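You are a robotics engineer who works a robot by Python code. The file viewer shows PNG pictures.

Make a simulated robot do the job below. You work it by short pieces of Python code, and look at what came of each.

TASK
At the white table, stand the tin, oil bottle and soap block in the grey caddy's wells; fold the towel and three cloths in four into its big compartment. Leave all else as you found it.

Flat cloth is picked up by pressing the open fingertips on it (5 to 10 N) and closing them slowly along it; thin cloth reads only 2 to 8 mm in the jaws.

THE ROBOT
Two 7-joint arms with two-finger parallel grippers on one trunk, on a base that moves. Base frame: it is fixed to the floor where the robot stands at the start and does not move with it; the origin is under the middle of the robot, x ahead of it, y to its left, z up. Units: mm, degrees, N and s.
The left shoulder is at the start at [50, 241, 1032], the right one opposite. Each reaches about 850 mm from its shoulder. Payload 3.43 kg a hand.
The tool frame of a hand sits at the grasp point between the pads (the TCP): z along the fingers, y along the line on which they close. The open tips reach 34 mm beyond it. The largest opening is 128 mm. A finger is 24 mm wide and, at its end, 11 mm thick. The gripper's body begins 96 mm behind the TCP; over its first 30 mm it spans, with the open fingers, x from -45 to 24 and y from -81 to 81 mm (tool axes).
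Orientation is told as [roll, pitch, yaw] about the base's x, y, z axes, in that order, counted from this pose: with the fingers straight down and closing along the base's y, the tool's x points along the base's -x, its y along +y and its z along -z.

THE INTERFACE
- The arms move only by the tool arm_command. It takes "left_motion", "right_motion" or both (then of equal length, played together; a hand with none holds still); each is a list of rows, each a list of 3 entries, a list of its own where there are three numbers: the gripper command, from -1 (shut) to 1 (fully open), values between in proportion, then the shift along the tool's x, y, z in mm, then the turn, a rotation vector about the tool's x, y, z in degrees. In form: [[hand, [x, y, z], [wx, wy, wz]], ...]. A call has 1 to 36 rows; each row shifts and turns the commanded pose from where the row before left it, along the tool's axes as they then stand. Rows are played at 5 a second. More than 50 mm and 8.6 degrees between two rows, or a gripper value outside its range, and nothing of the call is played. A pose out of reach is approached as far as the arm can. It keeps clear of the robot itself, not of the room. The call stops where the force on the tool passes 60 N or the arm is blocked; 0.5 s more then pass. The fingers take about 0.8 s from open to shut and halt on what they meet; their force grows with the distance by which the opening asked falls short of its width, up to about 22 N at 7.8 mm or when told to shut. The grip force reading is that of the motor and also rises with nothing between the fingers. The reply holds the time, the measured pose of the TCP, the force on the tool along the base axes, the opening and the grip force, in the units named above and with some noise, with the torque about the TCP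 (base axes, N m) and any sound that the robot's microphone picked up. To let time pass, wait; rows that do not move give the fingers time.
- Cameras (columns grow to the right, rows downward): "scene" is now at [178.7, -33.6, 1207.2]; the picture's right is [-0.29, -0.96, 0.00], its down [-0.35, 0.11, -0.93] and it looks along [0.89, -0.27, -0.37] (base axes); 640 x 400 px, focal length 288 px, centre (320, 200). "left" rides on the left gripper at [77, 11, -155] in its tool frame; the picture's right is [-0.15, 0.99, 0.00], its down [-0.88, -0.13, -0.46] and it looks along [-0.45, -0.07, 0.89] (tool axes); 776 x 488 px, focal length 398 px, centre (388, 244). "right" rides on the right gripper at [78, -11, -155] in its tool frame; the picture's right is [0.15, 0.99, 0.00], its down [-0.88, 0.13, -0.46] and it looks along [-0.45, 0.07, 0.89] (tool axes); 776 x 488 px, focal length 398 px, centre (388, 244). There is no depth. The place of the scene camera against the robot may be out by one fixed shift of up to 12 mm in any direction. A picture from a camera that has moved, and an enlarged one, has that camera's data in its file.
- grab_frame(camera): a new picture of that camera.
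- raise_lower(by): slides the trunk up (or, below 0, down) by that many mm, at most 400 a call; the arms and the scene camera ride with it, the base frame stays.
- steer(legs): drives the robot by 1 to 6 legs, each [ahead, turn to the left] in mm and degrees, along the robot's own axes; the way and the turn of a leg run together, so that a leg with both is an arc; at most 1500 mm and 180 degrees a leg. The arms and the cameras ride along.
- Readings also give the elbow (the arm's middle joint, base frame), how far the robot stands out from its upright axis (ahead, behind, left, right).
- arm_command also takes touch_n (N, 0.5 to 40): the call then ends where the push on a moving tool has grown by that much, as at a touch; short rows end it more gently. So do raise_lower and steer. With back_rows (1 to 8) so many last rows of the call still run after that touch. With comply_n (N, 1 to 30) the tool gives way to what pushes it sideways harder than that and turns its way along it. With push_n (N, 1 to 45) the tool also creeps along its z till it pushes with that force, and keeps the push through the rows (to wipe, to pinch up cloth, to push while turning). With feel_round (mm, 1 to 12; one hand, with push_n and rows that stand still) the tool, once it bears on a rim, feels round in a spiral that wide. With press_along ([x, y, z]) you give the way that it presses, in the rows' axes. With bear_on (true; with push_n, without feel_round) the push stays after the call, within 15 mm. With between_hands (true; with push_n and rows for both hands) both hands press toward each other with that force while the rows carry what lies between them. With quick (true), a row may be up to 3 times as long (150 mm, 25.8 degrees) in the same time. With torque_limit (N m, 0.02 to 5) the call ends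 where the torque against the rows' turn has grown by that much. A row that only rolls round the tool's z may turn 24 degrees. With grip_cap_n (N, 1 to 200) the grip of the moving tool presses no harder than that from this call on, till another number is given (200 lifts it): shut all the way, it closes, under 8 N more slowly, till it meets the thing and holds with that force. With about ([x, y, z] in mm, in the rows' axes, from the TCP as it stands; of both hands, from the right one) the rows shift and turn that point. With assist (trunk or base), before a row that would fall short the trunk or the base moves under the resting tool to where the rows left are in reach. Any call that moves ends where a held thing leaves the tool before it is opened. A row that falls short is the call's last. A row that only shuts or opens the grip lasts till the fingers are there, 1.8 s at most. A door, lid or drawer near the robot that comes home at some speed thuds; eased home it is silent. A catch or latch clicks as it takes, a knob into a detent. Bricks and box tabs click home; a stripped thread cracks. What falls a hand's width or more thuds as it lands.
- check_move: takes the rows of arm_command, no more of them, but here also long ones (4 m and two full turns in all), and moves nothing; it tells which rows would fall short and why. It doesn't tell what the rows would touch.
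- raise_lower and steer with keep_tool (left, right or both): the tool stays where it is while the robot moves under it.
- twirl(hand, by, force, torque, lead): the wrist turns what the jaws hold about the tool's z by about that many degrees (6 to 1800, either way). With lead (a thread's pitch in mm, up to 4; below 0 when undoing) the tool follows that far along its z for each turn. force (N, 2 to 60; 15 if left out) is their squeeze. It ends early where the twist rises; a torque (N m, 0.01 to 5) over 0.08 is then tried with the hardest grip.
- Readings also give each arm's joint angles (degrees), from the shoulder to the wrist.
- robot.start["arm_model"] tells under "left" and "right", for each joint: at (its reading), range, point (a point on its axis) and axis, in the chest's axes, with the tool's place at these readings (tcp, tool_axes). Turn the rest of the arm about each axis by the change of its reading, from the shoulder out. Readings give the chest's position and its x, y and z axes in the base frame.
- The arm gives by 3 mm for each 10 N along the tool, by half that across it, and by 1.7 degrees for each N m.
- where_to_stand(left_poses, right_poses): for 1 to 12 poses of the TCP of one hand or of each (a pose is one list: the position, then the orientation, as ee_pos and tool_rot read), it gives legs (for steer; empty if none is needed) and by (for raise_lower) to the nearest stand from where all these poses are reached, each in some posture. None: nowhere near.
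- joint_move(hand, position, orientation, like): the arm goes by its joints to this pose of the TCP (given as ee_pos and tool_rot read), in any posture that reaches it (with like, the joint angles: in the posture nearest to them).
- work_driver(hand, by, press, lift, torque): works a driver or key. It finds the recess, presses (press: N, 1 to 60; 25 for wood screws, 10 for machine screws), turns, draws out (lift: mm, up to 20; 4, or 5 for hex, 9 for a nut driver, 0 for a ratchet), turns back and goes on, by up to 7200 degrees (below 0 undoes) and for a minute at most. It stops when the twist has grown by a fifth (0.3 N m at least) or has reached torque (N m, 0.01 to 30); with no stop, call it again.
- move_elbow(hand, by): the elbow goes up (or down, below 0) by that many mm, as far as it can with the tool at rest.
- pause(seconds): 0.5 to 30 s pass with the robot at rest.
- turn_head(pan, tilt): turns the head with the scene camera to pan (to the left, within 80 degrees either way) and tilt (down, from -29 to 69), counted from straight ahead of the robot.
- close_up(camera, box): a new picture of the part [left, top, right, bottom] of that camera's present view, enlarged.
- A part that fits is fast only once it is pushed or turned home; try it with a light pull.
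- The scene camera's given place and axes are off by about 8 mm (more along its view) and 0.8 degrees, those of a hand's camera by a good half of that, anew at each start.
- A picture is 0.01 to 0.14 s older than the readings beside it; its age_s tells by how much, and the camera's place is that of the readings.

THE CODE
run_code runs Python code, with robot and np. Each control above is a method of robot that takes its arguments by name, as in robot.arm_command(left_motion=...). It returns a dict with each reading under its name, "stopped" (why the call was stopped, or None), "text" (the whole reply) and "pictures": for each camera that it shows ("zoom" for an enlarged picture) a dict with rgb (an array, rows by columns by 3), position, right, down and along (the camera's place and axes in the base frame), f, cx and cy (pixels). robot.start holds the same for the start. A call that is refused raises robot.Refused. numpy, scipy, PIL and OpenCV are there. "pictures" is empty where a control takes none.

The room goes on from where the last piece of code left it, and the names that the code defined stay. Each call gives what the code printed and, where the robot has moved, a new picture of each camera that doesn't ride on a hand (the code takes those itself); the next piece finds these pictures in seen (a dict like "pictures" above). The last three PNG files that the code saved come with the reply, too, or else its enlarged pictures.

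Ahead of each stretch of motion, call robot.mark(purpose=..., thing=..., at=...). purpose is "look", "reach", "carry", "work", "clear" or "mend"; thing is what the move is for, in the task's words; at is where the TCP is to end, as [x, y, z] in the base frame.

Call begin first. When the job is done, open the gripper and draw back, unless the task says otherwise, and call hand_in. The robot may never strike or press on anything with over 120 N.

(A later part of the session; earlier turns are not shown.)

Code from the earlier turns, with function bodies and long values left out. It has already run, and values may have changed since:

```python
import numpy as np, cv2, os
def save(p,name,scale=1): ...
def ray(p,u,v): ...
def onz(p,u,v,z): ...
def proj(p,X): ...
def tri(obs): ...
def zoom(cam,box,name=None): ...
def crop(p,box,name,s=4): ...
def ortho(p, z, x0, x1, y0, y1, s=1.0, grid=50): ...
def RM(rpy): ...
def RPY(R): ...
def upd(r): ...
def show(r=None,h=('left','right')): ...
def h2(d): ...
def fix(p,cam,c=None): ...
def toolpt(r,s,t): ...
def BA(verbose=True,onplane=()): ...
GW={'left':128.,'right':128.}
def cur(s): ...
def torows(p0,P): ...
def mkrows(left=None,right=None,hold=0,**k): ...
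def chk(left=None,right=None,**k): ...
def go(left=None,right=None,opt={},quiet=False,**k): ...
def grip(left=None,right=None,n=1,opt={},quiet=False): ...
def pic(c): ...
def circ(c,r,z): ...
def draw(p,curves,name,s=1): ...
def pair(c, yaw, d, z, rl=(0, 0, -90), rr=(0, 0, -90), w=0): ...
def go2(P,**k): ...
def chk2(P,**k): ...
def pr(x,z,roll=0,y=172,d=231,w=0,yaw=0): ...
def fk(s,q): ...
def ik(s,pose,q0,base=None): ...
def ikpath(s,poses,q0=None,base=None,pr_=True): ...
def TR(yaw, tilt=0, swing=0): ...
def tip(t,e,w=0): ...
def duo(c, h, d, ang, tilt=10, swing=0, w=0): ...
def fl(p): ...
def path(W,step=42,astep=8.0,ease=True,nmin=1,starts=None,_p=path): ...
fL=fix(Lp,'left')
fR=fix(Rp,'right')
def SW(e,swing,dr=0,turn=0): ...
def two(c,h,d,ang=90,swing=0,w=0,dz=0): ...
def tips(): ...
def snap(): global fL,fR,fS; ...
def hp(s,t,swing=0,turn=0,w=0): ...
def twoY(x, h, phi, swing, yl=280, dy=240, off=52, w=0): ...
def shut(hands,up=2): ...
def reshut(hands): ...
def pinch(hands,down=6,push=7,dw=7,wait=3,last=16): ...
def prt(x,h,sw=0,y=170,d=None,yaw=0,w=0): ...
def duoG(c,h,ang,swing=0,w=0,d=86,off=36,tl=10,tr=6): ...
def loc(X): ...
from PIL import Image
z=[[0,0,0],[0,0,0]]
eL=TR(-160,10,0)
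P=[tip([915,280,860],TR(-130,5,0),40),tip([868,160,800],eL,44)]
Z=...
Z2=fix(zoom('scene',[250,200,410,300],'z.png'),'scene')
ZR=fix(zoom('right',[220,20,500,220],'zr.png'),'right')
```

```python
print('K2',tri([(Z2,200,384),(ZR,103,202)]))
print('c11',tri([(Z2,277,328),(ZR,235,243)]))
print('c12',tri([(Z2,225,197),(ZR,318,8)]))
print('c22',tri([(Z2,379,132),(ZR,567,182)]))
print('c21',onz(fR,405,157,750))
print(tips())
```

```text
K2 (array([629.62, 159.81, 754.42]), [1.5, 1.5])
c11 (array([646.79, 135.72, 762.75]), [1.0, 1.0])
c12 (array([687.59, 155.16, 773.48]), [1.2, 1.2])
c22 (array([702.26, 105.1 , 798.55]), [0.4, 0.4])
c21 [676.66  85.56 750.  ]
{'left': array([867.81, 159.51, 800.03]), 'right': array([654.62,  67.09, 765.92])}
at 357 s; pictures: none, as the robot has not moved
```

```python
eL=TR(-153,0,0)
pK=[799.5,235.3]
PL=[tip([825,215,800],TR(-155,4,0),34),tip([pK[0],pK[1],775],eL,30)]
PR=[tip([655,66,768],TR(-137,-8,0),26),tip([645,45,835],TR(-125,-14,0),40)]
if 'every' in chk(left=PL,right=PR)['text']:
    robot.mark(purpose='mend',thing='green cloth',at=[pK[0],pK[1],776])
    go(left=PL,right=PR,step=18)
    snap()
    Z=fix(zoom('scene',[220,140,412,320],'z.png'),'scene')
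```

```text
5 rows: every row is in reach
stopped: None
left [799.6, 236.1, 808.7] [0.0, 0.0, -153.0] F [0.5, 0.4, 0.3] w 30.8 g 0.1 q [95.4, 47.1, -94.0, 117.9, 93.2, -88.3, -69.8] elb [744.0, 531.0, 1053.0]
right [640.3, 38.0, 868.6] [0.3, 13.7, -125.0] F [-0.5, -0.1, 1.2] w 39.8 g 0.0 q [93.7, 32.6, -77.5, 137.4, -85.9, 86.8, 38.2] elb [606.0, -305.0, 1055.0]
t 359.9 chest [377.3, 147.3, 1032.7]
["left joints allow a turn about the tool's z of: [100.0, -240.0]", "right joints allow a turn about the tool's z of: [130.0, -210.0]"]
at 360 s; pictures: scene, l.png, r.png, z.png
```

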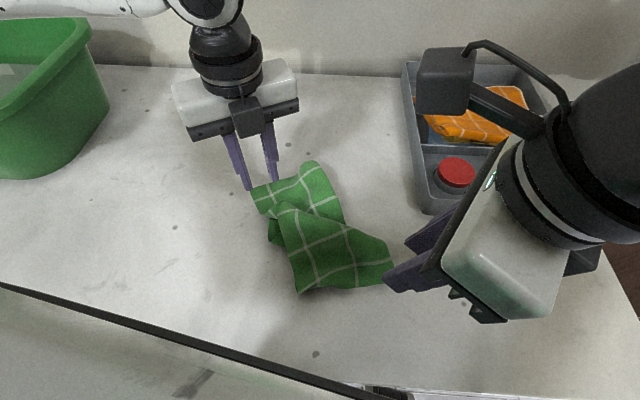

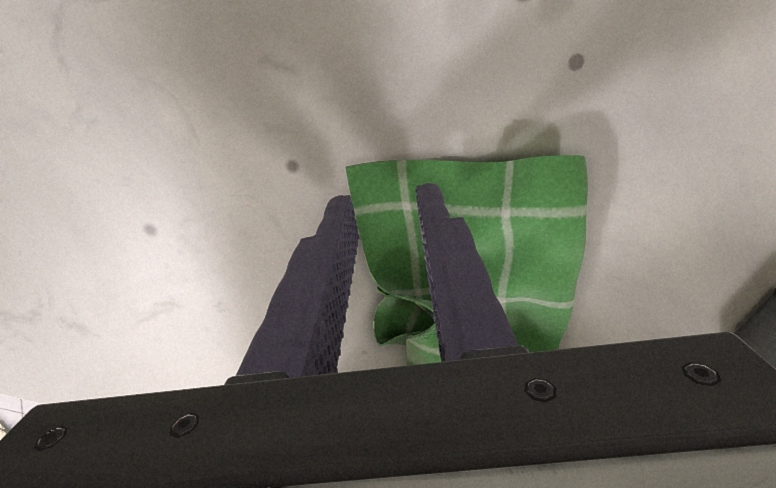

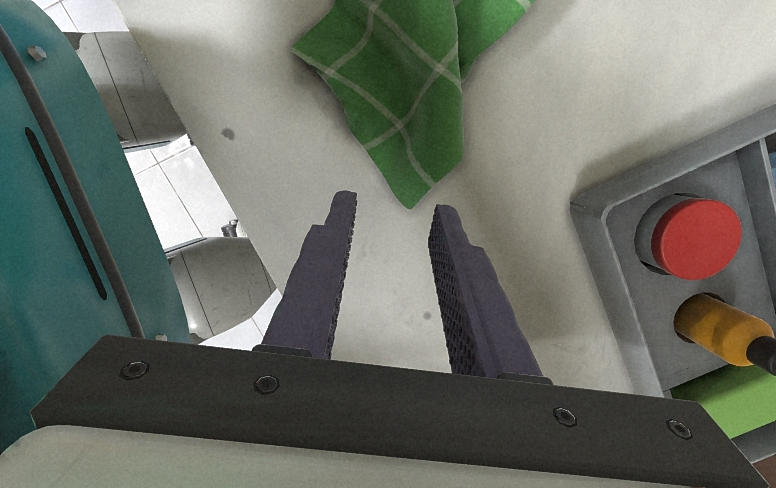

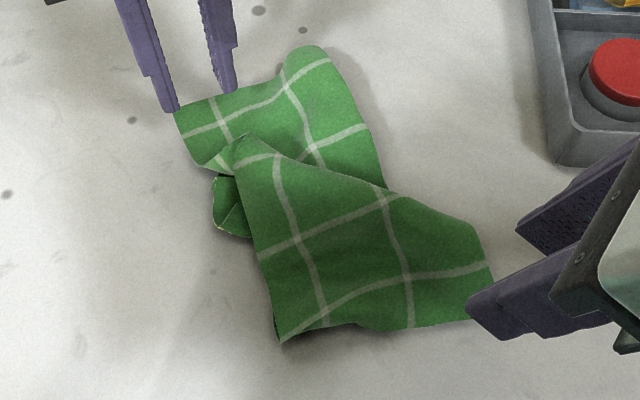

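```python
print('K1',onz(fL,346,166,742),'l1 edge',onz(fL,402,161,742),'cross edge',onz(fL,356,211,742), 'c11',onz(fL,407,205,742))
def foot(p,c,yaw,w,z=741,im=None,col=(255,0,0)):
    im=p['rgb'].copy() if im is None else im
    R=RM([0,0,yaw]);ex,ey=R[:,0],R[:,1];c=np.array([c[0],c[1],z])
    for s in(-1,1):
        q=np.array([c+ex*a+ey*s*b for a,b in[(-12,w/2),(12,w/2),(12,w/2+11),(-12,w/2+11)]])
        cv2.polylines(im,[np.round(proj(p,q)).astype(np.int32)],True,col,1)
    return im
Image.fromarray(foot(fL,pK,-153,30)[100:400,250:650]).resize((1200,900)).save('o.png')
```

```text
K1 [803.69 262.81 742.  ] l1 edge [816.29 234.26 742.  ] cross edge [779.61 249.92 742.  ] c11 [792.72 222.87 742.  ]
at 360 s; pictures: o.png
```

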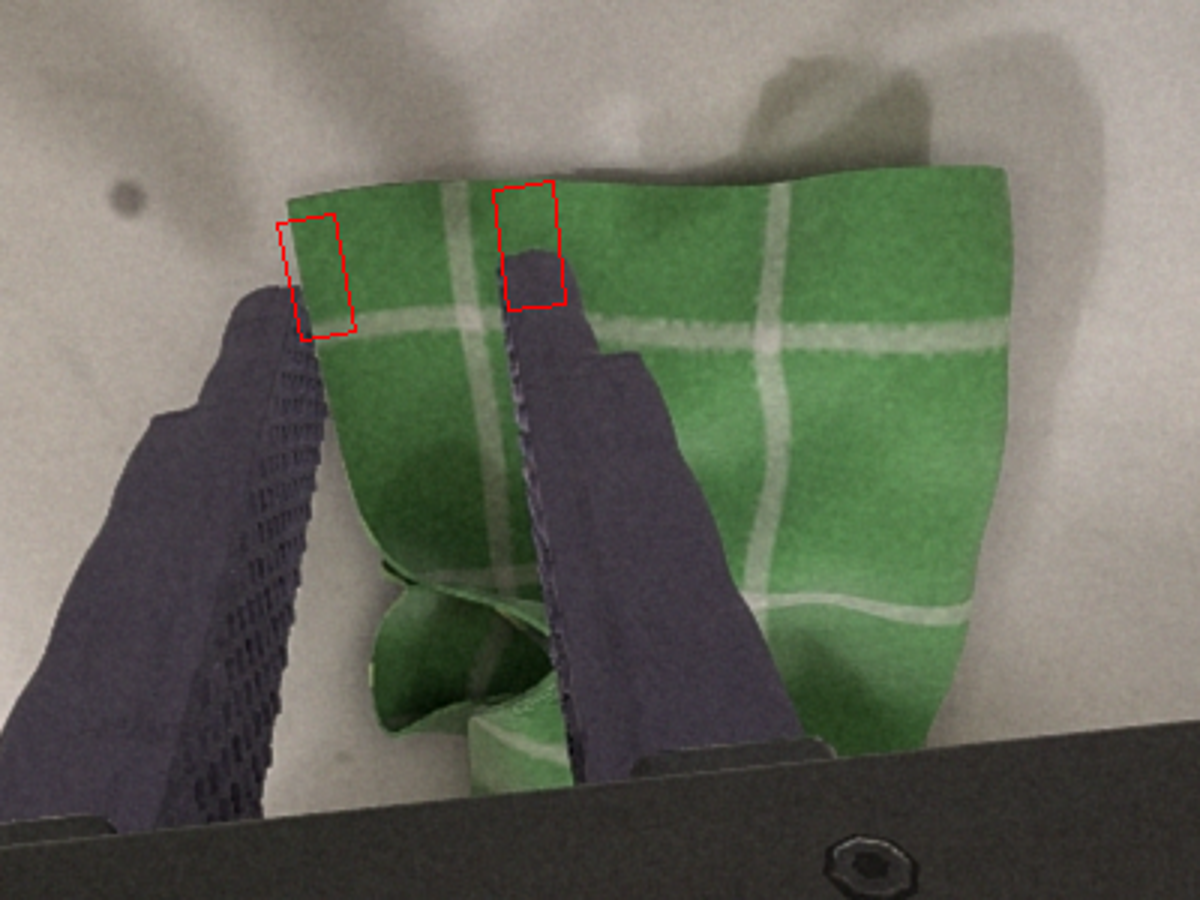

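```python
pK=[797.5,235.5]
go(left=[tip([pK[0],pK[1],748],eL,GW['left'])],quiet=True)
pinch(['left'])
snap()
```

```text
["left joints allow a turn about the tool's z of: [100.0, -240.0]"]
stopped: None
left [797.8, 234.6, 776.7] [0.4, 0.4, -153.1] F [1.6, -0.4, 7.7] w 14.8 g 0.1 q [91.5, 47.0, -95.7, 118.6, 88.2, -85.2, -69.0] elb [745.0, 531.0, 1037.0]
t 362.8 chest [377.0, 147.2, 1032.8]
stopped: None
left [797.8, 234.2, 776.7] [0.5, 0.1, -153.0] F [1.7, -0.2, 7.0] w 0.0 g 11.4 q [91.4, 47.1, -95.6, 118.4, 88.5, -85.1, -69.1] elb [745.0, 531.0, 1036.0]
t 368.0 chest [377.0, 147.2, 1032.8]
at 368 s; pictures: scene, l.png, r.png
```

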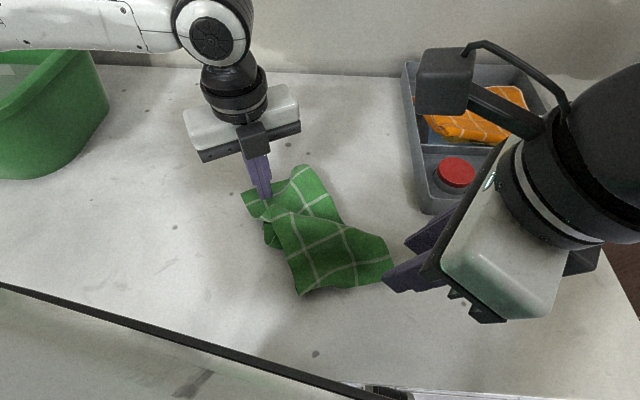

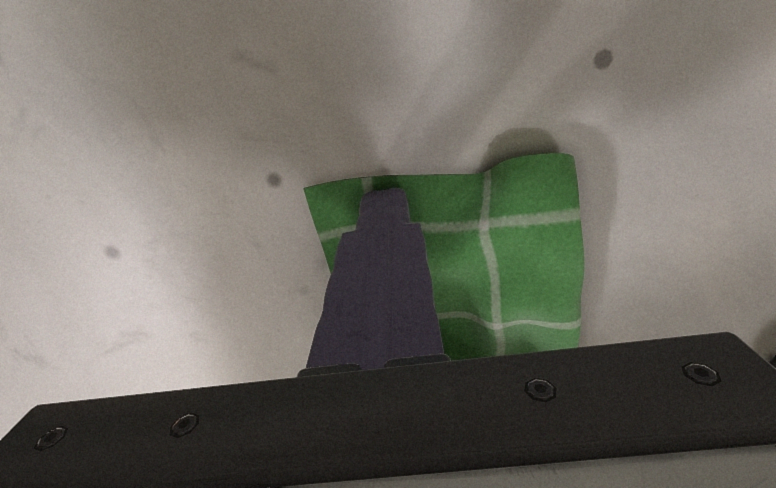

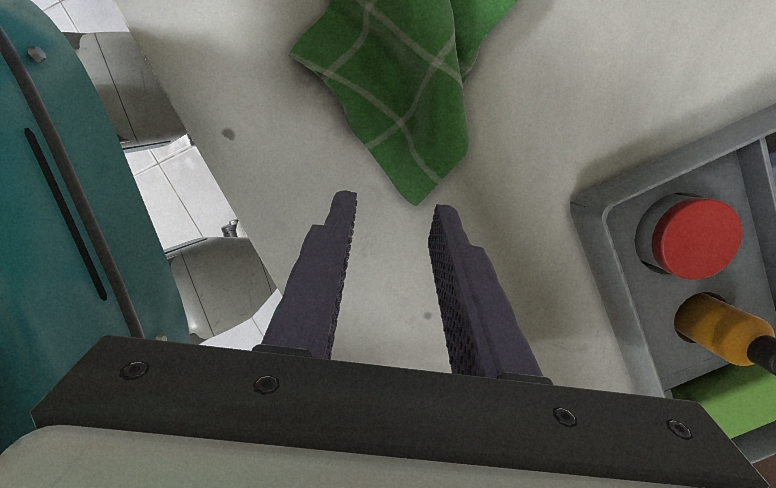

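```python
K1=onz(fL,304,188,742);ce=onz(fL,319,238,742);l1=onz(fL,366,178,742);print(K1,ce,l1)
v=(ce-K1)[:2];v/=np.linalg.norm(v);u=np.array([-v[1],v[0]]);print(u,v,np.degrees(np.arctan2(-v[1],-v[0])))
pK=K1[:2]+39*u+17*v;print(pK)
yw=np.degrees(np.arctan2(-v[1],-v[0]))-180
Image.fromarray(foot(fL,pK,yw,52)[100:400,250:650]).resize((1200,900)).save('o.png')
```

```text
[794.92 276.4  742.  ] [770.9  262.91 742.  ] [809.27 249.3  742.  ]
[ 0.49 -0.87] [-0.87 -0.49] 29.328712584410596
[799.2  234.07]
at 368 s; pictures: o.png
```

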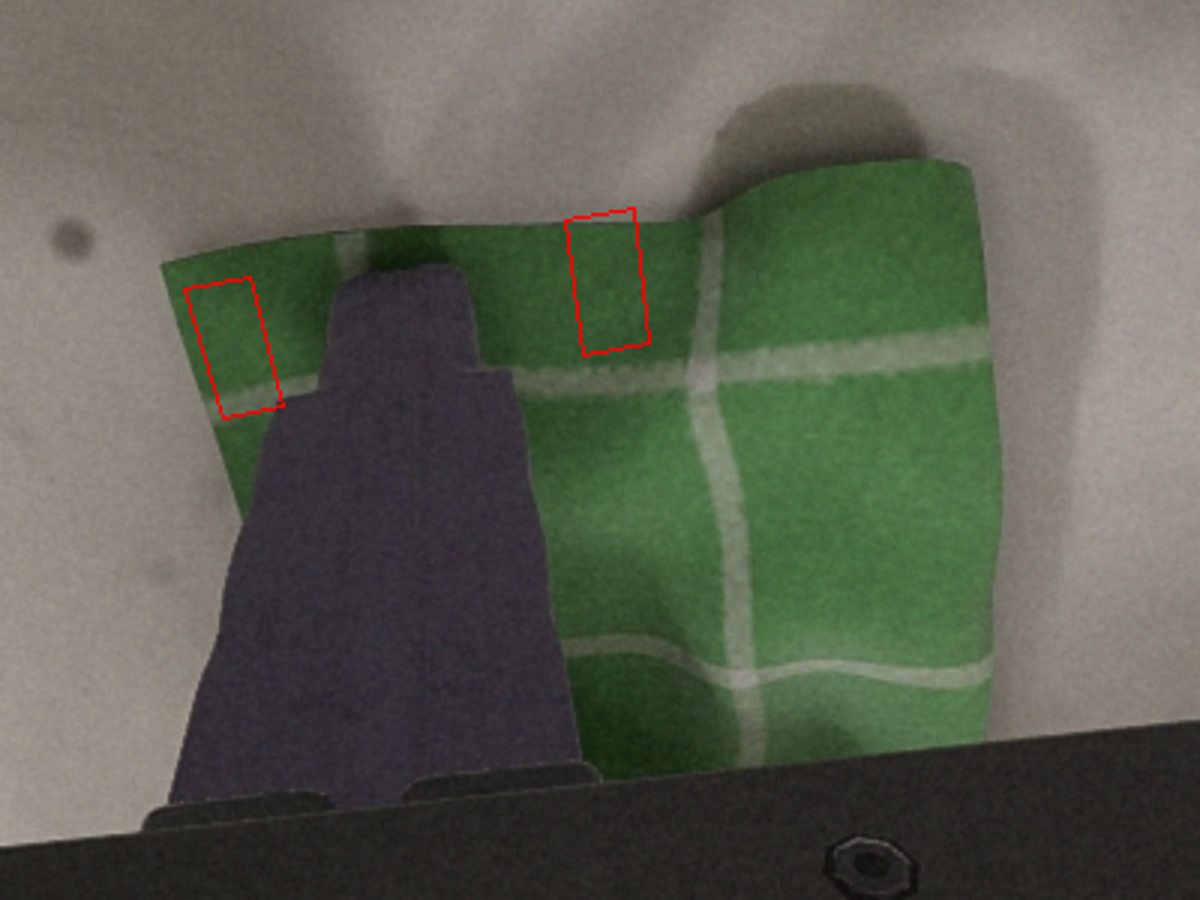

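```python
pK=K1[:2]+40*u+21*v
eL=TR(-154,0,0)
robot.mark(purpose='mend',thing='green cloth',at=[float(pK[0]),float(pK[1]),776])
go(left=[tip([797,234,757],eL,4),tip([pK[0],pK[1],757],eL,52),tip([pK[0],pK[1],748],eL,52)],quiet=True,step=8)
show(hands=['left']) if False else None
pinch(['left'],push=8,dw=6)
snap()
```

```text
["left joints allow a turn about the tool's z of: [100.0, -240.0]"]
stopped: None
left [796.5, 231.1, 777.0] [0.0, 0.1, -154.1] F [2.4, -1.6, 8.6] w 15.6 g 1.3 q [91.1, 46.1, -95.2, 118.0, 88.6, -85.9, -69.6] elb [748.0, 527.0, 1035.0]
t 373.4 chest [376.9, 147.2, 1032.8]
stopped: None
left [796.5, 231.0, 777.2] [-0.2, 0.2, -154.1] F [1.7, -1.8, 8.5] w 4.3 g 4.7 q [91.1, 45.9, -95.2, 117.9, 88.6, -86.1, -69.6] elb [748.0, 526.0, 1035.0]
t 378.6 chest [376.9, 147.2, 1032.8]
at 379 s; pictures: scene, l.png, r.png
```

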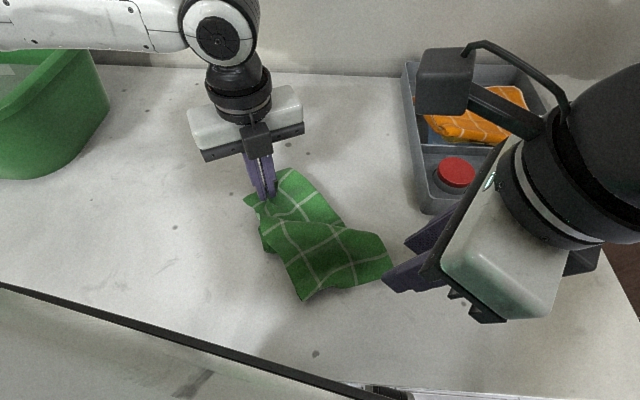

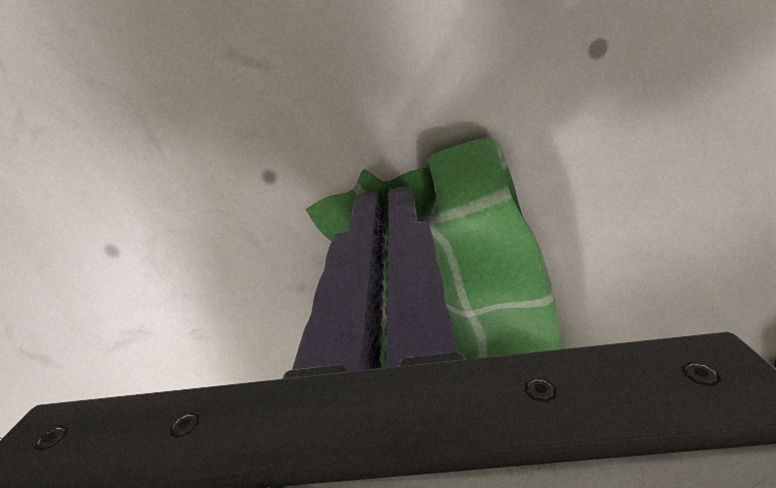

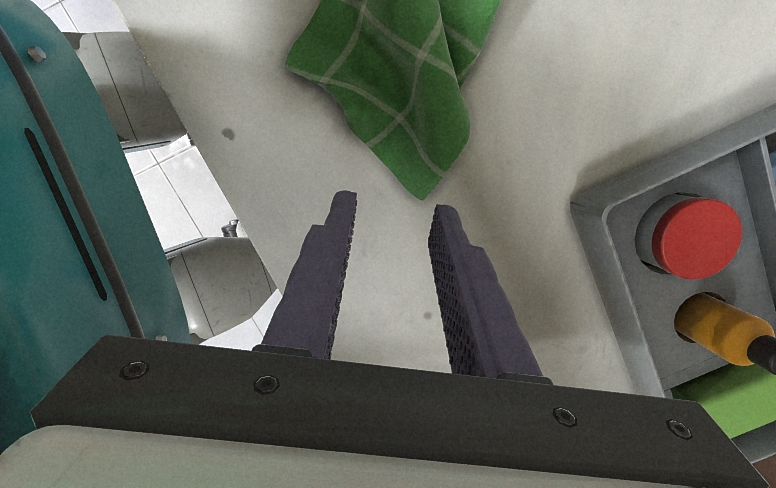

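```python
r=robot.arm_command(left_motion=[[(4.3+5)/64-1,[0,0,-2.0],[0,0,0]],[-1]+z],grip_cap_n=200);upd(r);show(r,['left'])
snap()
Z=fix(zoom('scene',[230,145,390,245],'z.png'),'scene')
ZL=fix(zoom('left',[340,110,580,260],'zl.png'),'left')
```

```text
stopped: None
left [795.8, 232.0, 777.5] [-0.6, -0.1, -154.1] F [0.3, -0.3, 3.1] w 2.3 g 22.1 q [91.1, 45.9, -95.1, 117.8, 89.0, -86.4, -69.7] elb [748.0, 526.0, 1035.0]
t 379.5 chest [377.0, 147.3, 1032.7]
at 380 s; pictures: scene, r.png, z.png, zl.png
```

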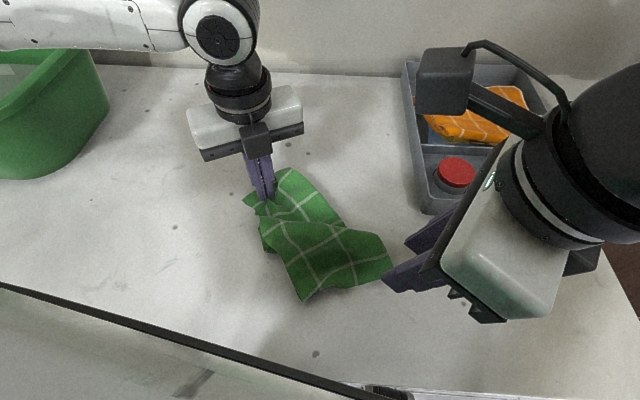

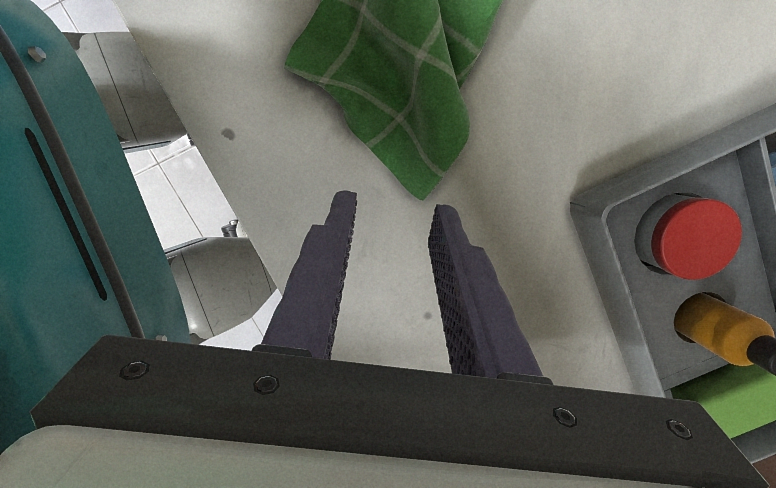

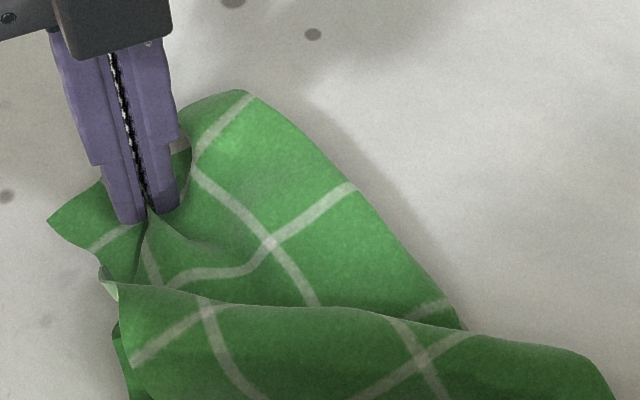

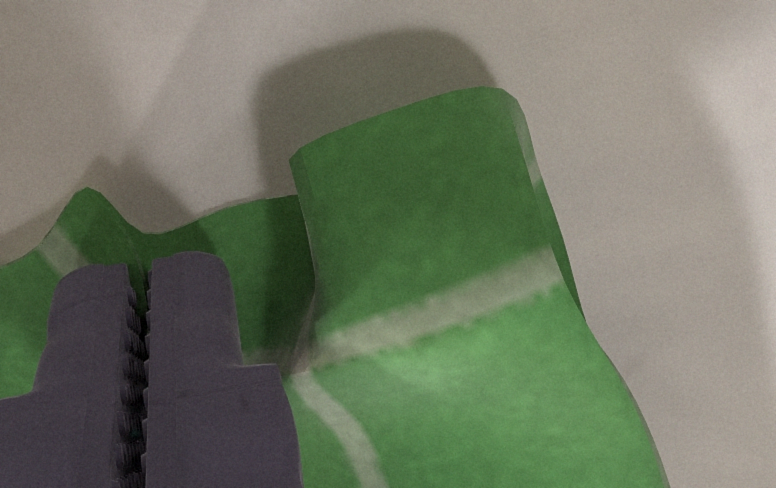

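```python
PL=[tip([800,238,790],TR(-152,0,0)),tip([835,275,950],TR(-128,0,0)),tip([880,320,1150],TR(-105,0,6))]
PR=[tip([655,48,842],TR(-124,-18,0),44),tip([710,70,885],TR(-120,-42,0),52),tip([785,105,920],TR(-115,-65,0),60)]
if 'every' in chk(left=PL,right=PR)['text']:
    robot.mark(purpose='mend',thing='green cloth',at=[float(v) for v in PL[-1][:3]])
    go(left=PL,right=PR,step=30)
    robot.pause(seconds=1.0)
    snap()
    Image.fromarray(fS['rgb']).resize((1280,800),Image.LANCZOS).save('s.png')
```

```text
12 rows: every row is in reach
stopped: None
left [875.3, 320.8, 1182.3] [6.2, 0.2, -105.1] F [1.3, -0.8, -1.1] w 2.3 g 22.0 q [147.2, 33.9, -112.0, 64.7, 124.6, -115.2, -62.1] elb [660.0, 493.0, 1254.0]
right [772.1, 77.0, 934.4] [-0.6, 65.0, -115.4] F [0.2, -1.3, 0.3] w 58.9 g 0.0 q [68.5, 49.5, -65.4, 126.7, -90.4, 39.6, -6.4] elb [523.0, -362.0, 962.0]
t 383.2 chest [377.3, 147.2, 1033.0]
["left joints allow a turn about the tool's z of: [110.0, -240.0]", "right joints allow a turn about the tool's z of: [180.0, -160.0]"]
at 385 s; pictures: scene, l.png, r.png, s.png
```

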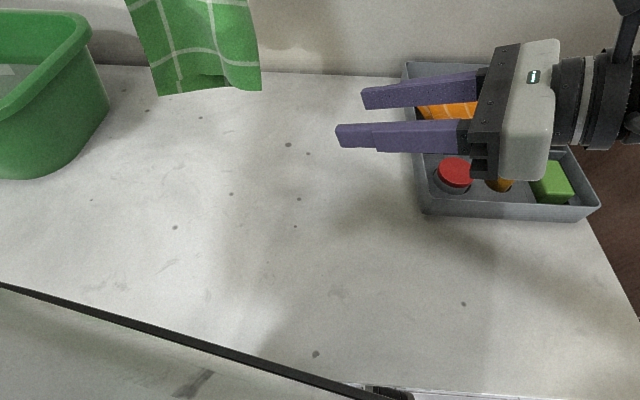

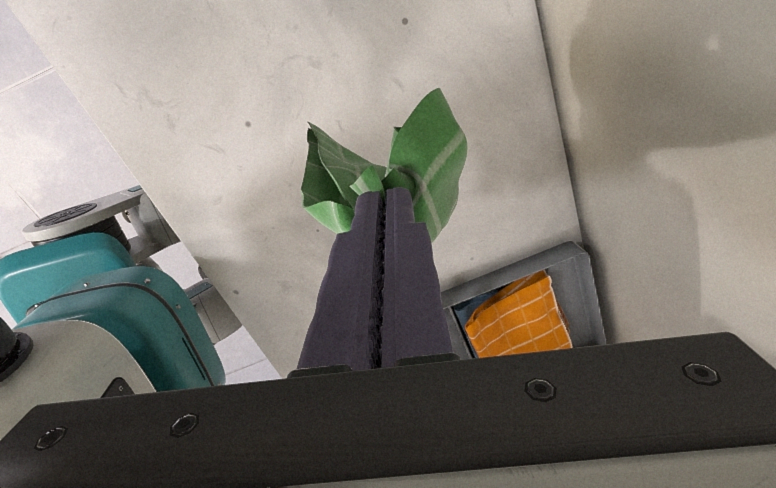

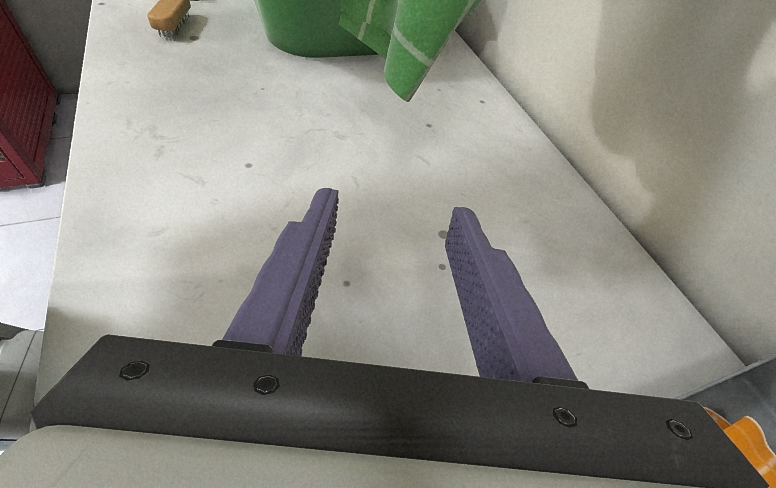

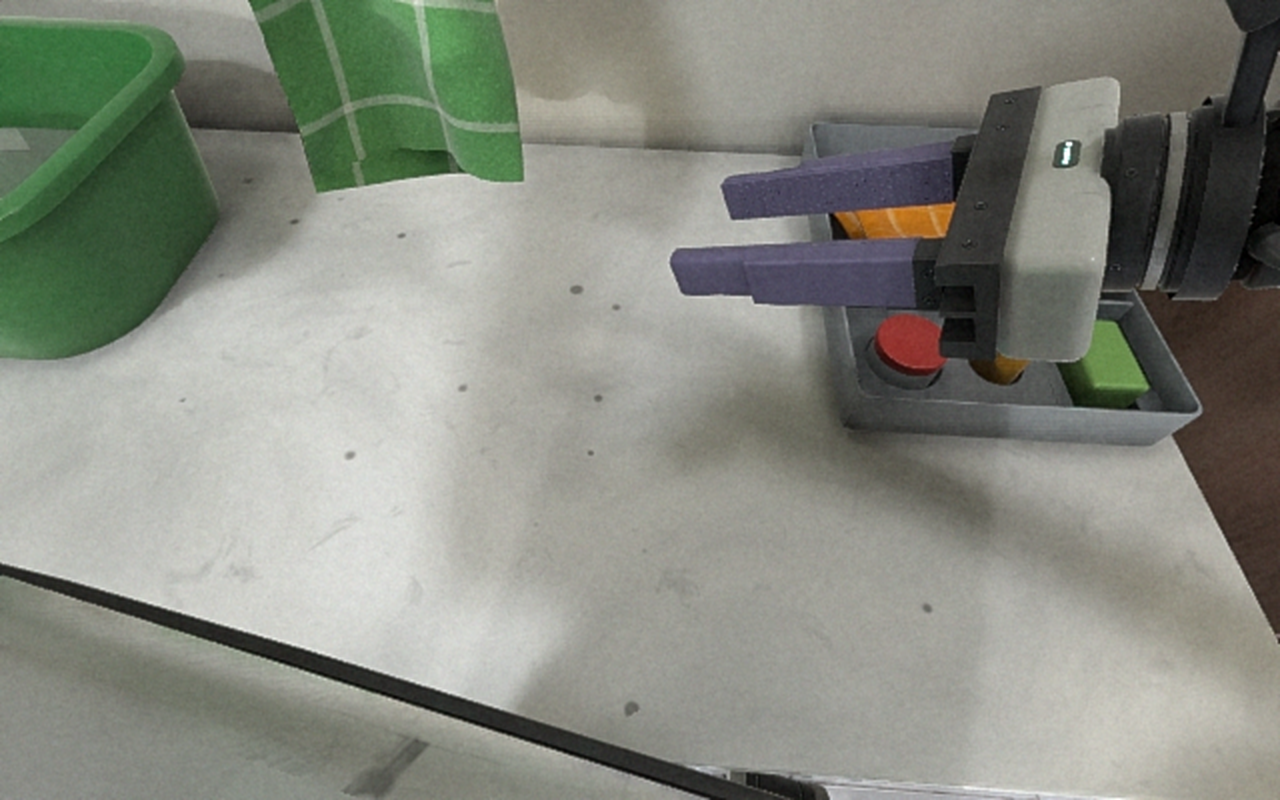

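```python
robot.mark(purpose='look',thing='green cloth',at=[875,321,1182])
r=robot.turn_head(pan=30,tilt=28);upd(r)
snap()
Z=fix(zoom('scene',[160,30,480,300],'z.png'),'scene')
ZL=fix(zoom('left',[260,70,510,260],'zl.png'),'left')
ZR=fix(zoom('right',[290,0,530,130],'zr.png'),'right')
```

```text
at 386 s; pictures: scene, z.png, zl.png, zr.png
```

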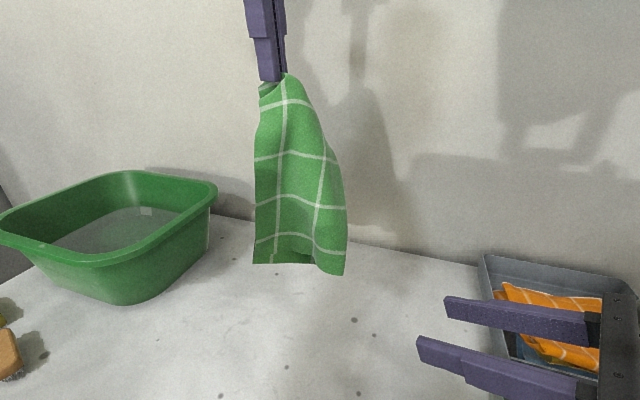

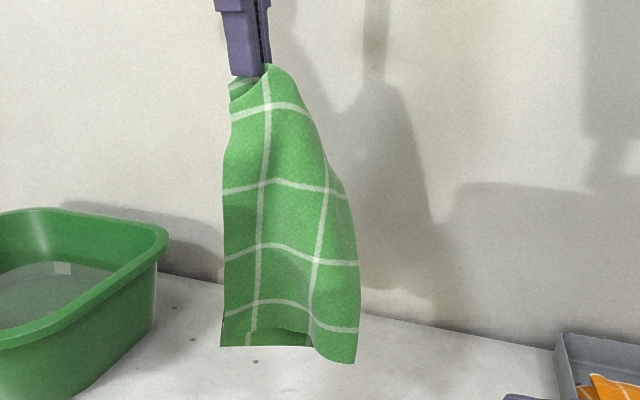

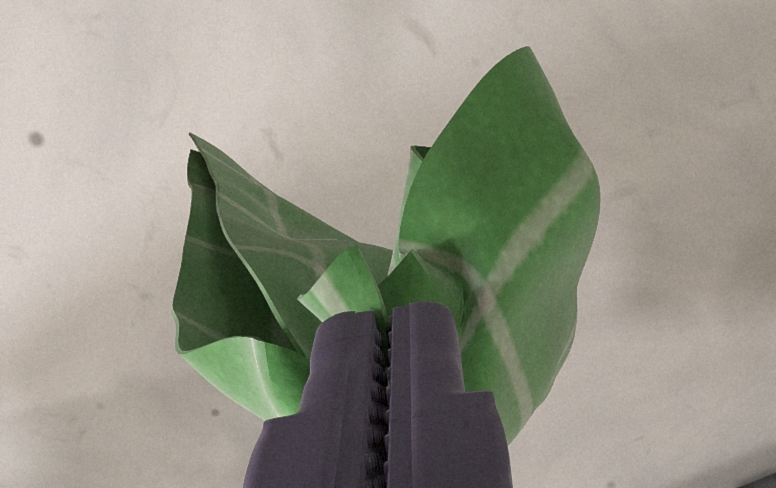

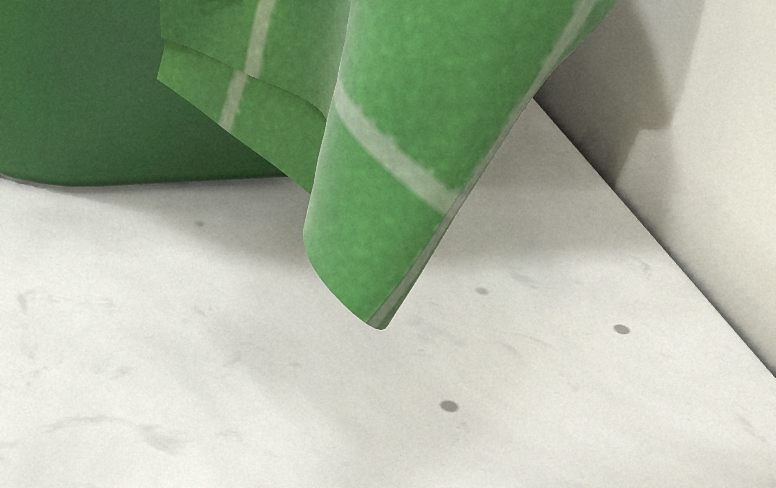

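```python
print('K2',tri([(Z,221,325),(ZR,162,40)]),'K3',tri([(Z,220,347),(ZR,157,79)]),'M',tri([(Z,355,364),(ZR,381,329)]))
print('K3 by L',tri([(Z,220,347),(ZL,190,134)]),tri([(Z,220,347),(ZL,190,151)]))
Za=fix(zoom('scene',[225,55,335,125],'za.png'),'scene')
Zb=fix(zoom('scene',[235,195,365,285],'zb.png'),'scene')
Zc=fix(zoom('left',[325,100,455,210],'zc.png'),'left')
```

```text
K2 (array([834.01, 349.58, 918.75]), [8.4, 8.4]) K3 (array([829.72, 349.82, 902.8 ]), [2.3, 2.3]) M (array([843.04, 217.86, 907.21]), [1.3, 1.3])
K3 by L (array([827.92, 348.04, 907.74]), [0.1, 0.1]) (array([824.57, 344.  , 911.95]), [1.4, 1.4])
at 386 s; pictures: za.png, zb.png, zc.png
```

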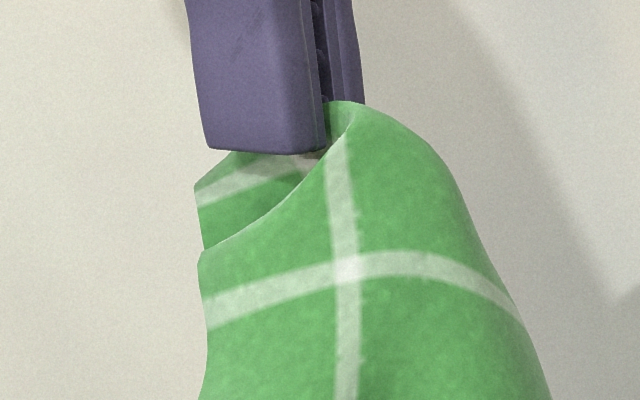

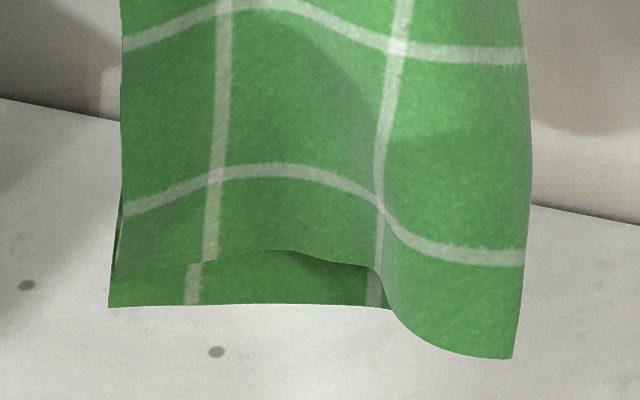

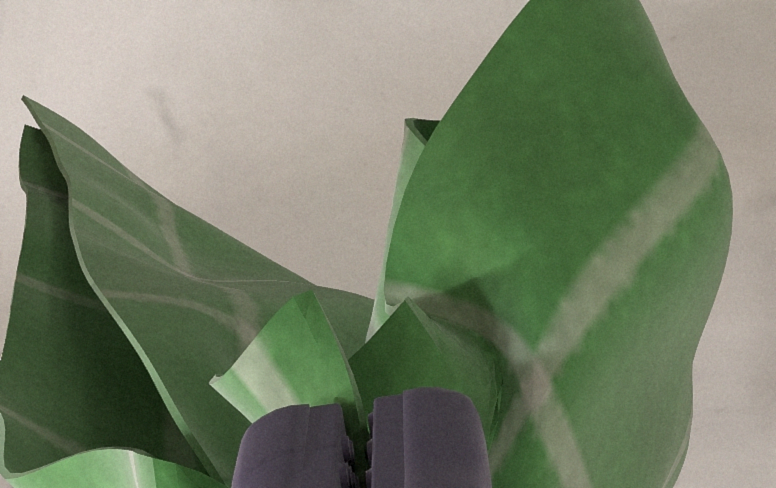

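```python
def layplan(mid,dr,t0=10,s0=0):
    a=np.array([np.cos(np.radians(dr)),np.sin(np.radians(dr))]);b=np.array([-a[1],a[0]])  # a: lay direction, b: to the open side
    mid=np.array(mid,float)
    y0=-105+(dr-6);yE=dr-180
    def P(s,t,h,yaw,tl=0,sw=0): q=mid+a*s+b*t;return tip([q[0],q[1],h],TR(yaw,tl,sw))
    return [P(-140,25,1030,y0,t0,s0),P(-100,25,978,y0-5,t0*.7,s0*.7),P(-30,20,905,y0+(yE-y0)*.45,0),P(40,12,838,y0+(yE-y0)*.85,-8),P(92,18,788,yE,-10),P(128,36,753,yE,-4)]
for mid,dr in [((860,180),15),((830,185),40),((812,180),60),((790,175),85)]:
    for t0,s0 in[(0,0),(15,0)]:
        PL=layplan(mid,dr,t0,s0)
        PR=[tip([760,-20,950],TR(-140,-35,0),55)]+[tip([790,-50,950],TR(-180,-10,0),50)]*5
        print(mid,dr,t0,np.round(PL[0]));chk(left=PL,right=PR)
```

```text
(860, 180) 15 0 [ 718.  168. 1064.    0.    0.  -96.    0.]
24 rows: every row is in reach
(860, 180) 15 15 [ 719.  177. 1063.    0.  -15.  -96.    0.]
24 rows: every row is in reach
(830, 185) 40 0 [ 707.  114. 1064.    0.    0.  -71.    0.]
25 rows: every row is in reach
(830, 185) 40 15 [ 704.  122. 1063.    0.  -15.  -71.    0.]
25 rows: every row is in reach
(812, 180) 60 0 [ 720.   71. 1064.    0.    0.  -51.    0.]
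26 rows: every row is in reach
(812, 180) 60 15 [ 715.   78. 1063.    0.  -15.  -51.    0.]
26 rows: every row is in reach
(790, 175) 85 0 [ 753.   38. 1064.    0.    0.  -26.    0.]
28 rows: every row is in reach
(790, 175) 85 15 [ 745.   42. 1063.   -0.  -15.  -26.    0.]
29 rows: every row is in reach
at 386 s; pictures: scene
```

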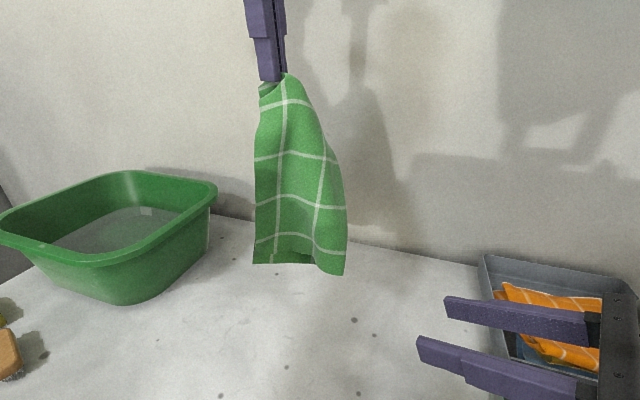

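```python
mid,dr=(848,178),20
PLy=layplan(mid,dr,0,0)
PL=[tip([820,270,1110],TR(-100,0,3)),PLy[0]]
PR=[tip([790,20,940],TR(-165,-30,0),55),tip([850,-25,930],TR(-235,8,0),50)]
print(np.round(PLy,0))
ok='every' in chk(left=PL+PLy[1:],right=PR+[PR[-1]]*5)['text']
D2=duo(mid,745,94,110,w=50)
chk(left=PL+PLy[1:]+[tip([900,260,820],TR(-120,5,0),50),D2[0]],right=PR+[PR[-1]]*5+[tip([868,60,850],TR(-245,10,0),50),D2[1]])
```

```text
[[ 708.  154. 1064.    0.    0.  -91.    0.]
 [ 745.  167. 1012.    0.    0.  -96.    0.]
 [ 813.  187.  939.    0.    0. -122.    0.]
 [ 877.  201.  872.    0.    8. -150.    0.]
 [ 923.  224.  821.    0.   10. -160.    0.]
 [ 954.  255.  787.    0.    4. -160.    0.]]
31 rows: every row is in reach
Traceback (most recent call last):
  File "code148", line 8, in <module>
    chk(left=PL+PLy[1:]+[tip([900,260,820],TR(-120,5,0),50),D2[0]],right=PR+[PR[-1]]*5+[tip([868,60,850],TR(-245,10,0),50),D2[1]])
    ~~~^^^^^^^^^^^^^^^^^^^^^^^^^^^^^^^^^^^^^^^^^^^^^^^^^^^^^^^^^^^^^^^^^^^^^^^^^^^^^^^^^^^^^^^^^^^^^^^^^^^^^^^^^^^^^^^^^^^^^^^^^^^
  File "code12", line 37, in chk
    r=robot.check_move(**rows);print(len(list(rows.values())[0]),'rows:',r['text']);return r
Refused: the rows must be a list of 1 to 36 entries
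at 386 s; pictures: scene
```

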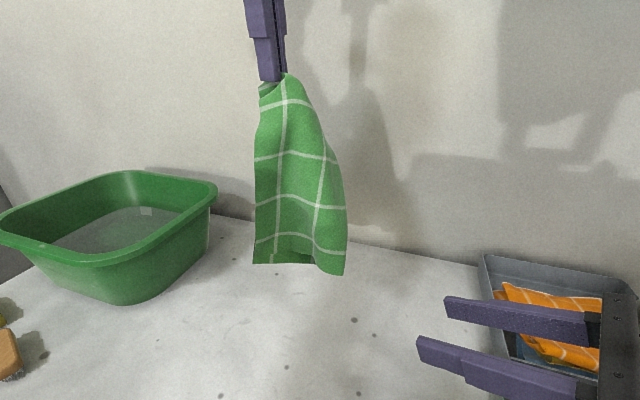

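```python
r=chk(left=PL+PLy[1:]+[tip([900,260,820],TR(-120,5,0),50),D2[0]],right=PR+[PR[-1]]*5+[tip([868,60,850],TR(-245,10,0),50),D2[1]],step=90,astep=20)
if ok and 'every' in r['text']:
    robot.mark(purpose='carry',thing='green cloth',at=[float(v) for v in PL[-1][:3]])
    go(left=PL,right=PR,step=25)
    upd(robot.turn_head(pan=15,tilt=52))
    snap()
    Image.fromarray(fS['rgb']).resize((1280,800),Image.LANCZOS).save('s.png')
```

```text
18 rows: every row is in reach
stopped: None
left [708.8, 152.8, 1064.3] [-0.3, -0.3, -90.7] F [1.9, -0.2, -0.2] w 2.3 g 21.9 q [147.6, 25.2, -105.9, 101.8, 142.4, -91.9, -8.2] elb [659.0, 449.0, 1273.0]
right [852.3, -29.2, 963.4] [-0.3, -7.8, 125.1] F [-0.2, -0.9, 1.9] w 49.9 g 0.0 q [106.2, 17.4, -85.0, 69.4, -70.7, 103.2, 98.4] elb [640.0, -234.0, 1118.0]
t 390.2 chest [377.3, 147.2, 1032.4]
["left joints allow a turn about the tool's z of: [180.0, -200.0]", "right joints allow a turn about the tool's z of: [80.0, -270.0]"]
at 392 s; pictures: scene, l.png, r.png, s.png
```

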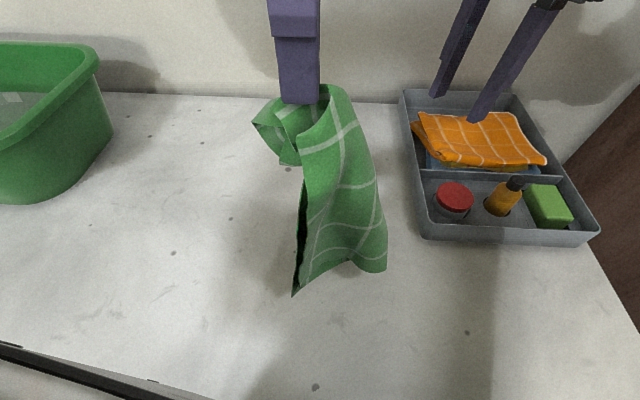

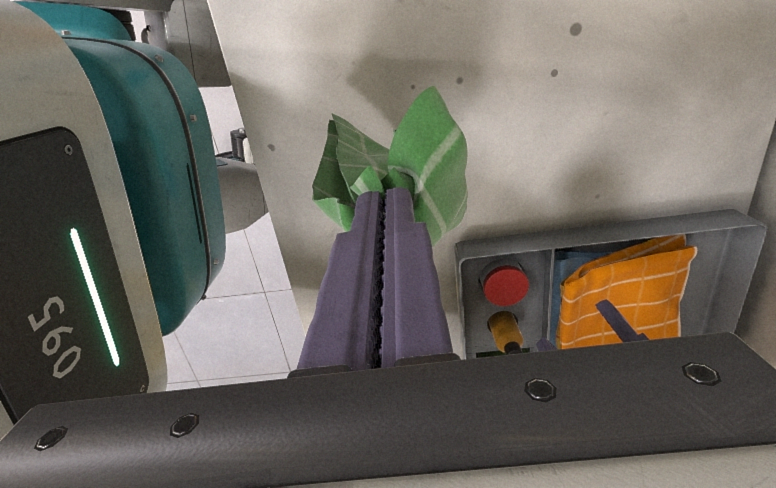

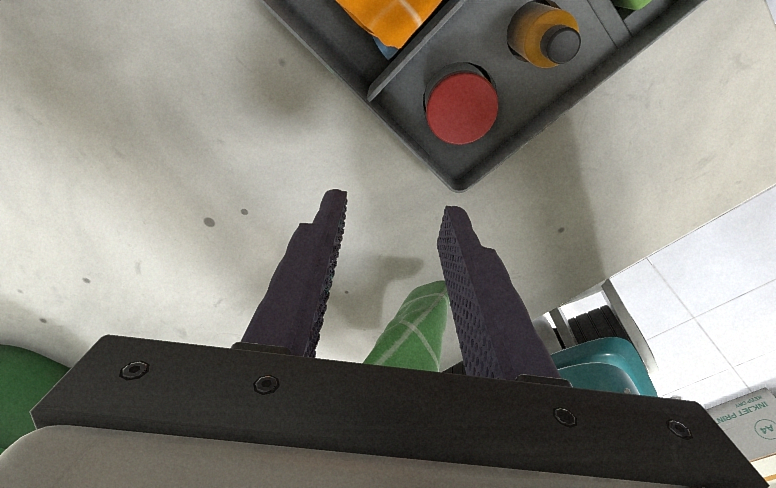

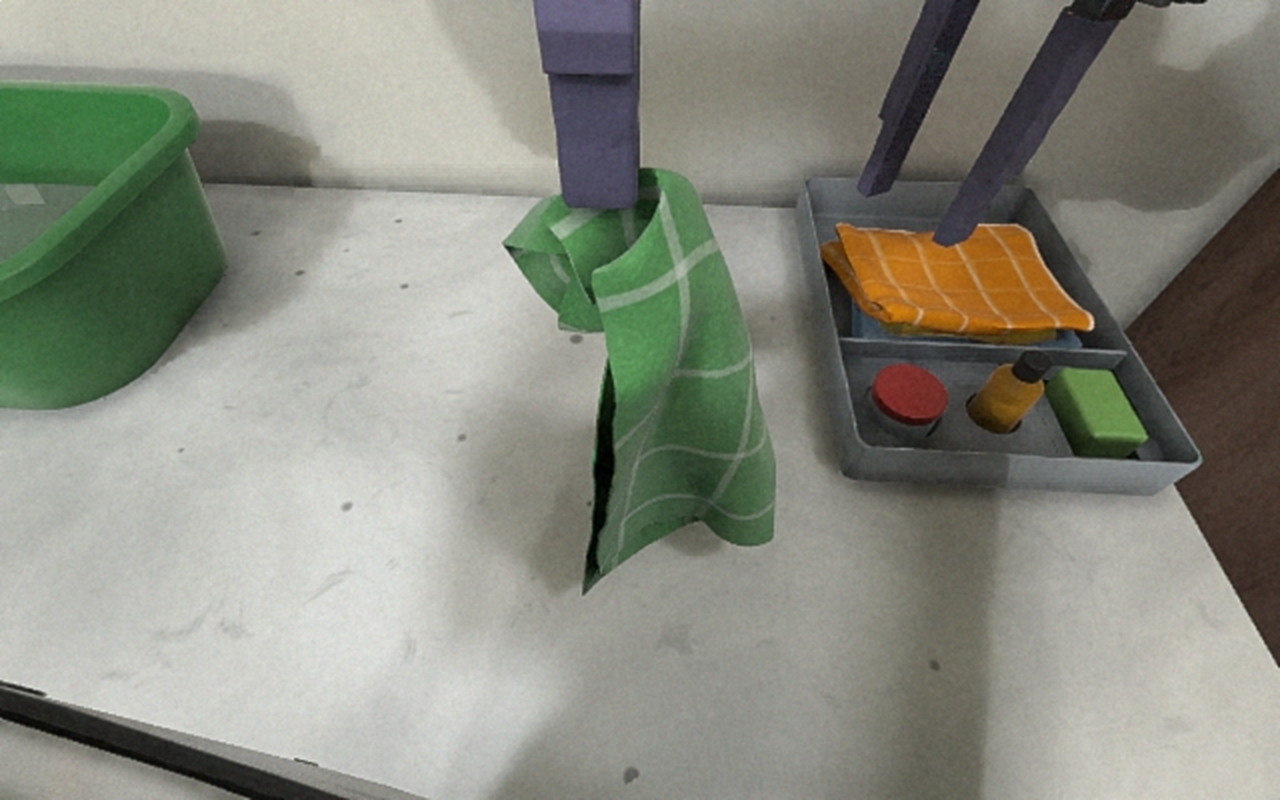

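```python
print(tri([(fS,291.5,297.5),(fL,333,114)]), onz(fS,386,270,787))
robot.mark(purpose='carry',thing='green cloth',at=[float(v) for v in PLy[4][:3]])
go(left=PLy[1:5],step=18)
snap()
Z=fix(zoom('scene',[170,90,426,300],'z.png'),'scene')
```

```text
(array([651.5 , 169.64, 792.54]), [0.9, 0.9]) [694.2   50.24 787.  ]
stopped: None
left [923.9, 225.1, 822.9] [0.0, 10.0, -159.8] F [0.1, 0.5, 1.0] w 2.0 g 22.4 q [113.6, 33.7, -118.4, 95.9, 98.2, -73.9, -89.6] elb [756.0, 471.0, 1131.0]
t 396.6 chest [377.3, 147.3, 1032.6]
["left joints allow a turn about the tool's z of: [80.0, -270.0]"]
at 397 s; pictures: scene, l.png, r.png, z.png
```

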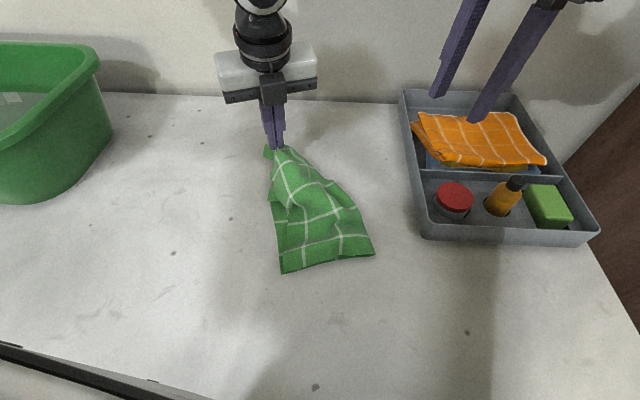

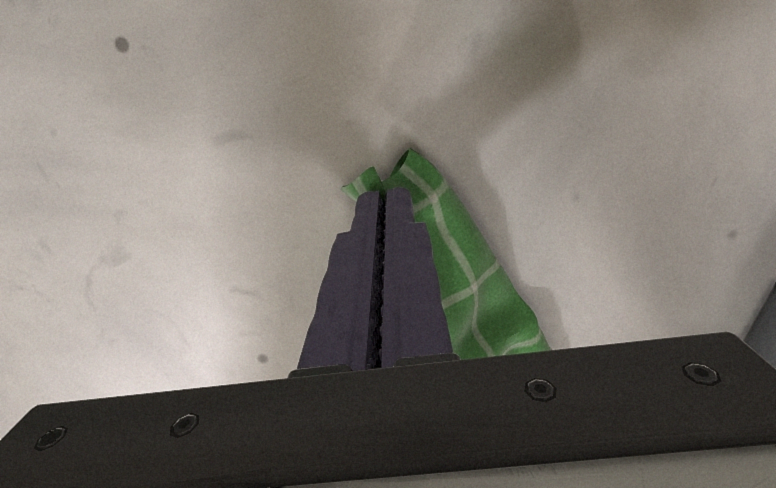

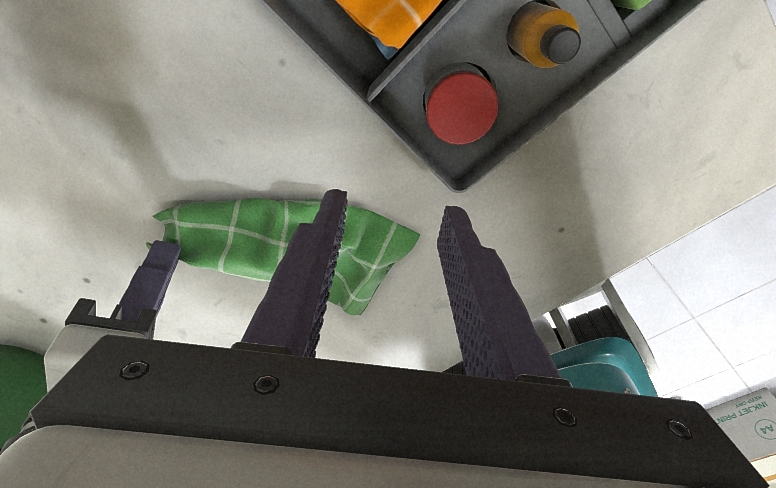

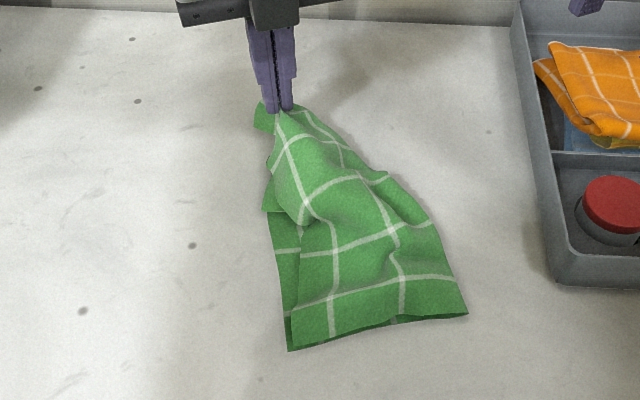

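```python
Z=fix(zoom('scene',[230,130,400,280],'z.png'),'scene')
ZL=fix(zoom('left',[320,130,570,360],'zl.png'),'left')
Image.fromarray(ortho(Z,748,650,980,30,300,3,50)).save('o.png')
```

```text
at 397 s; pictures: z.png, zl.png, o.png
```

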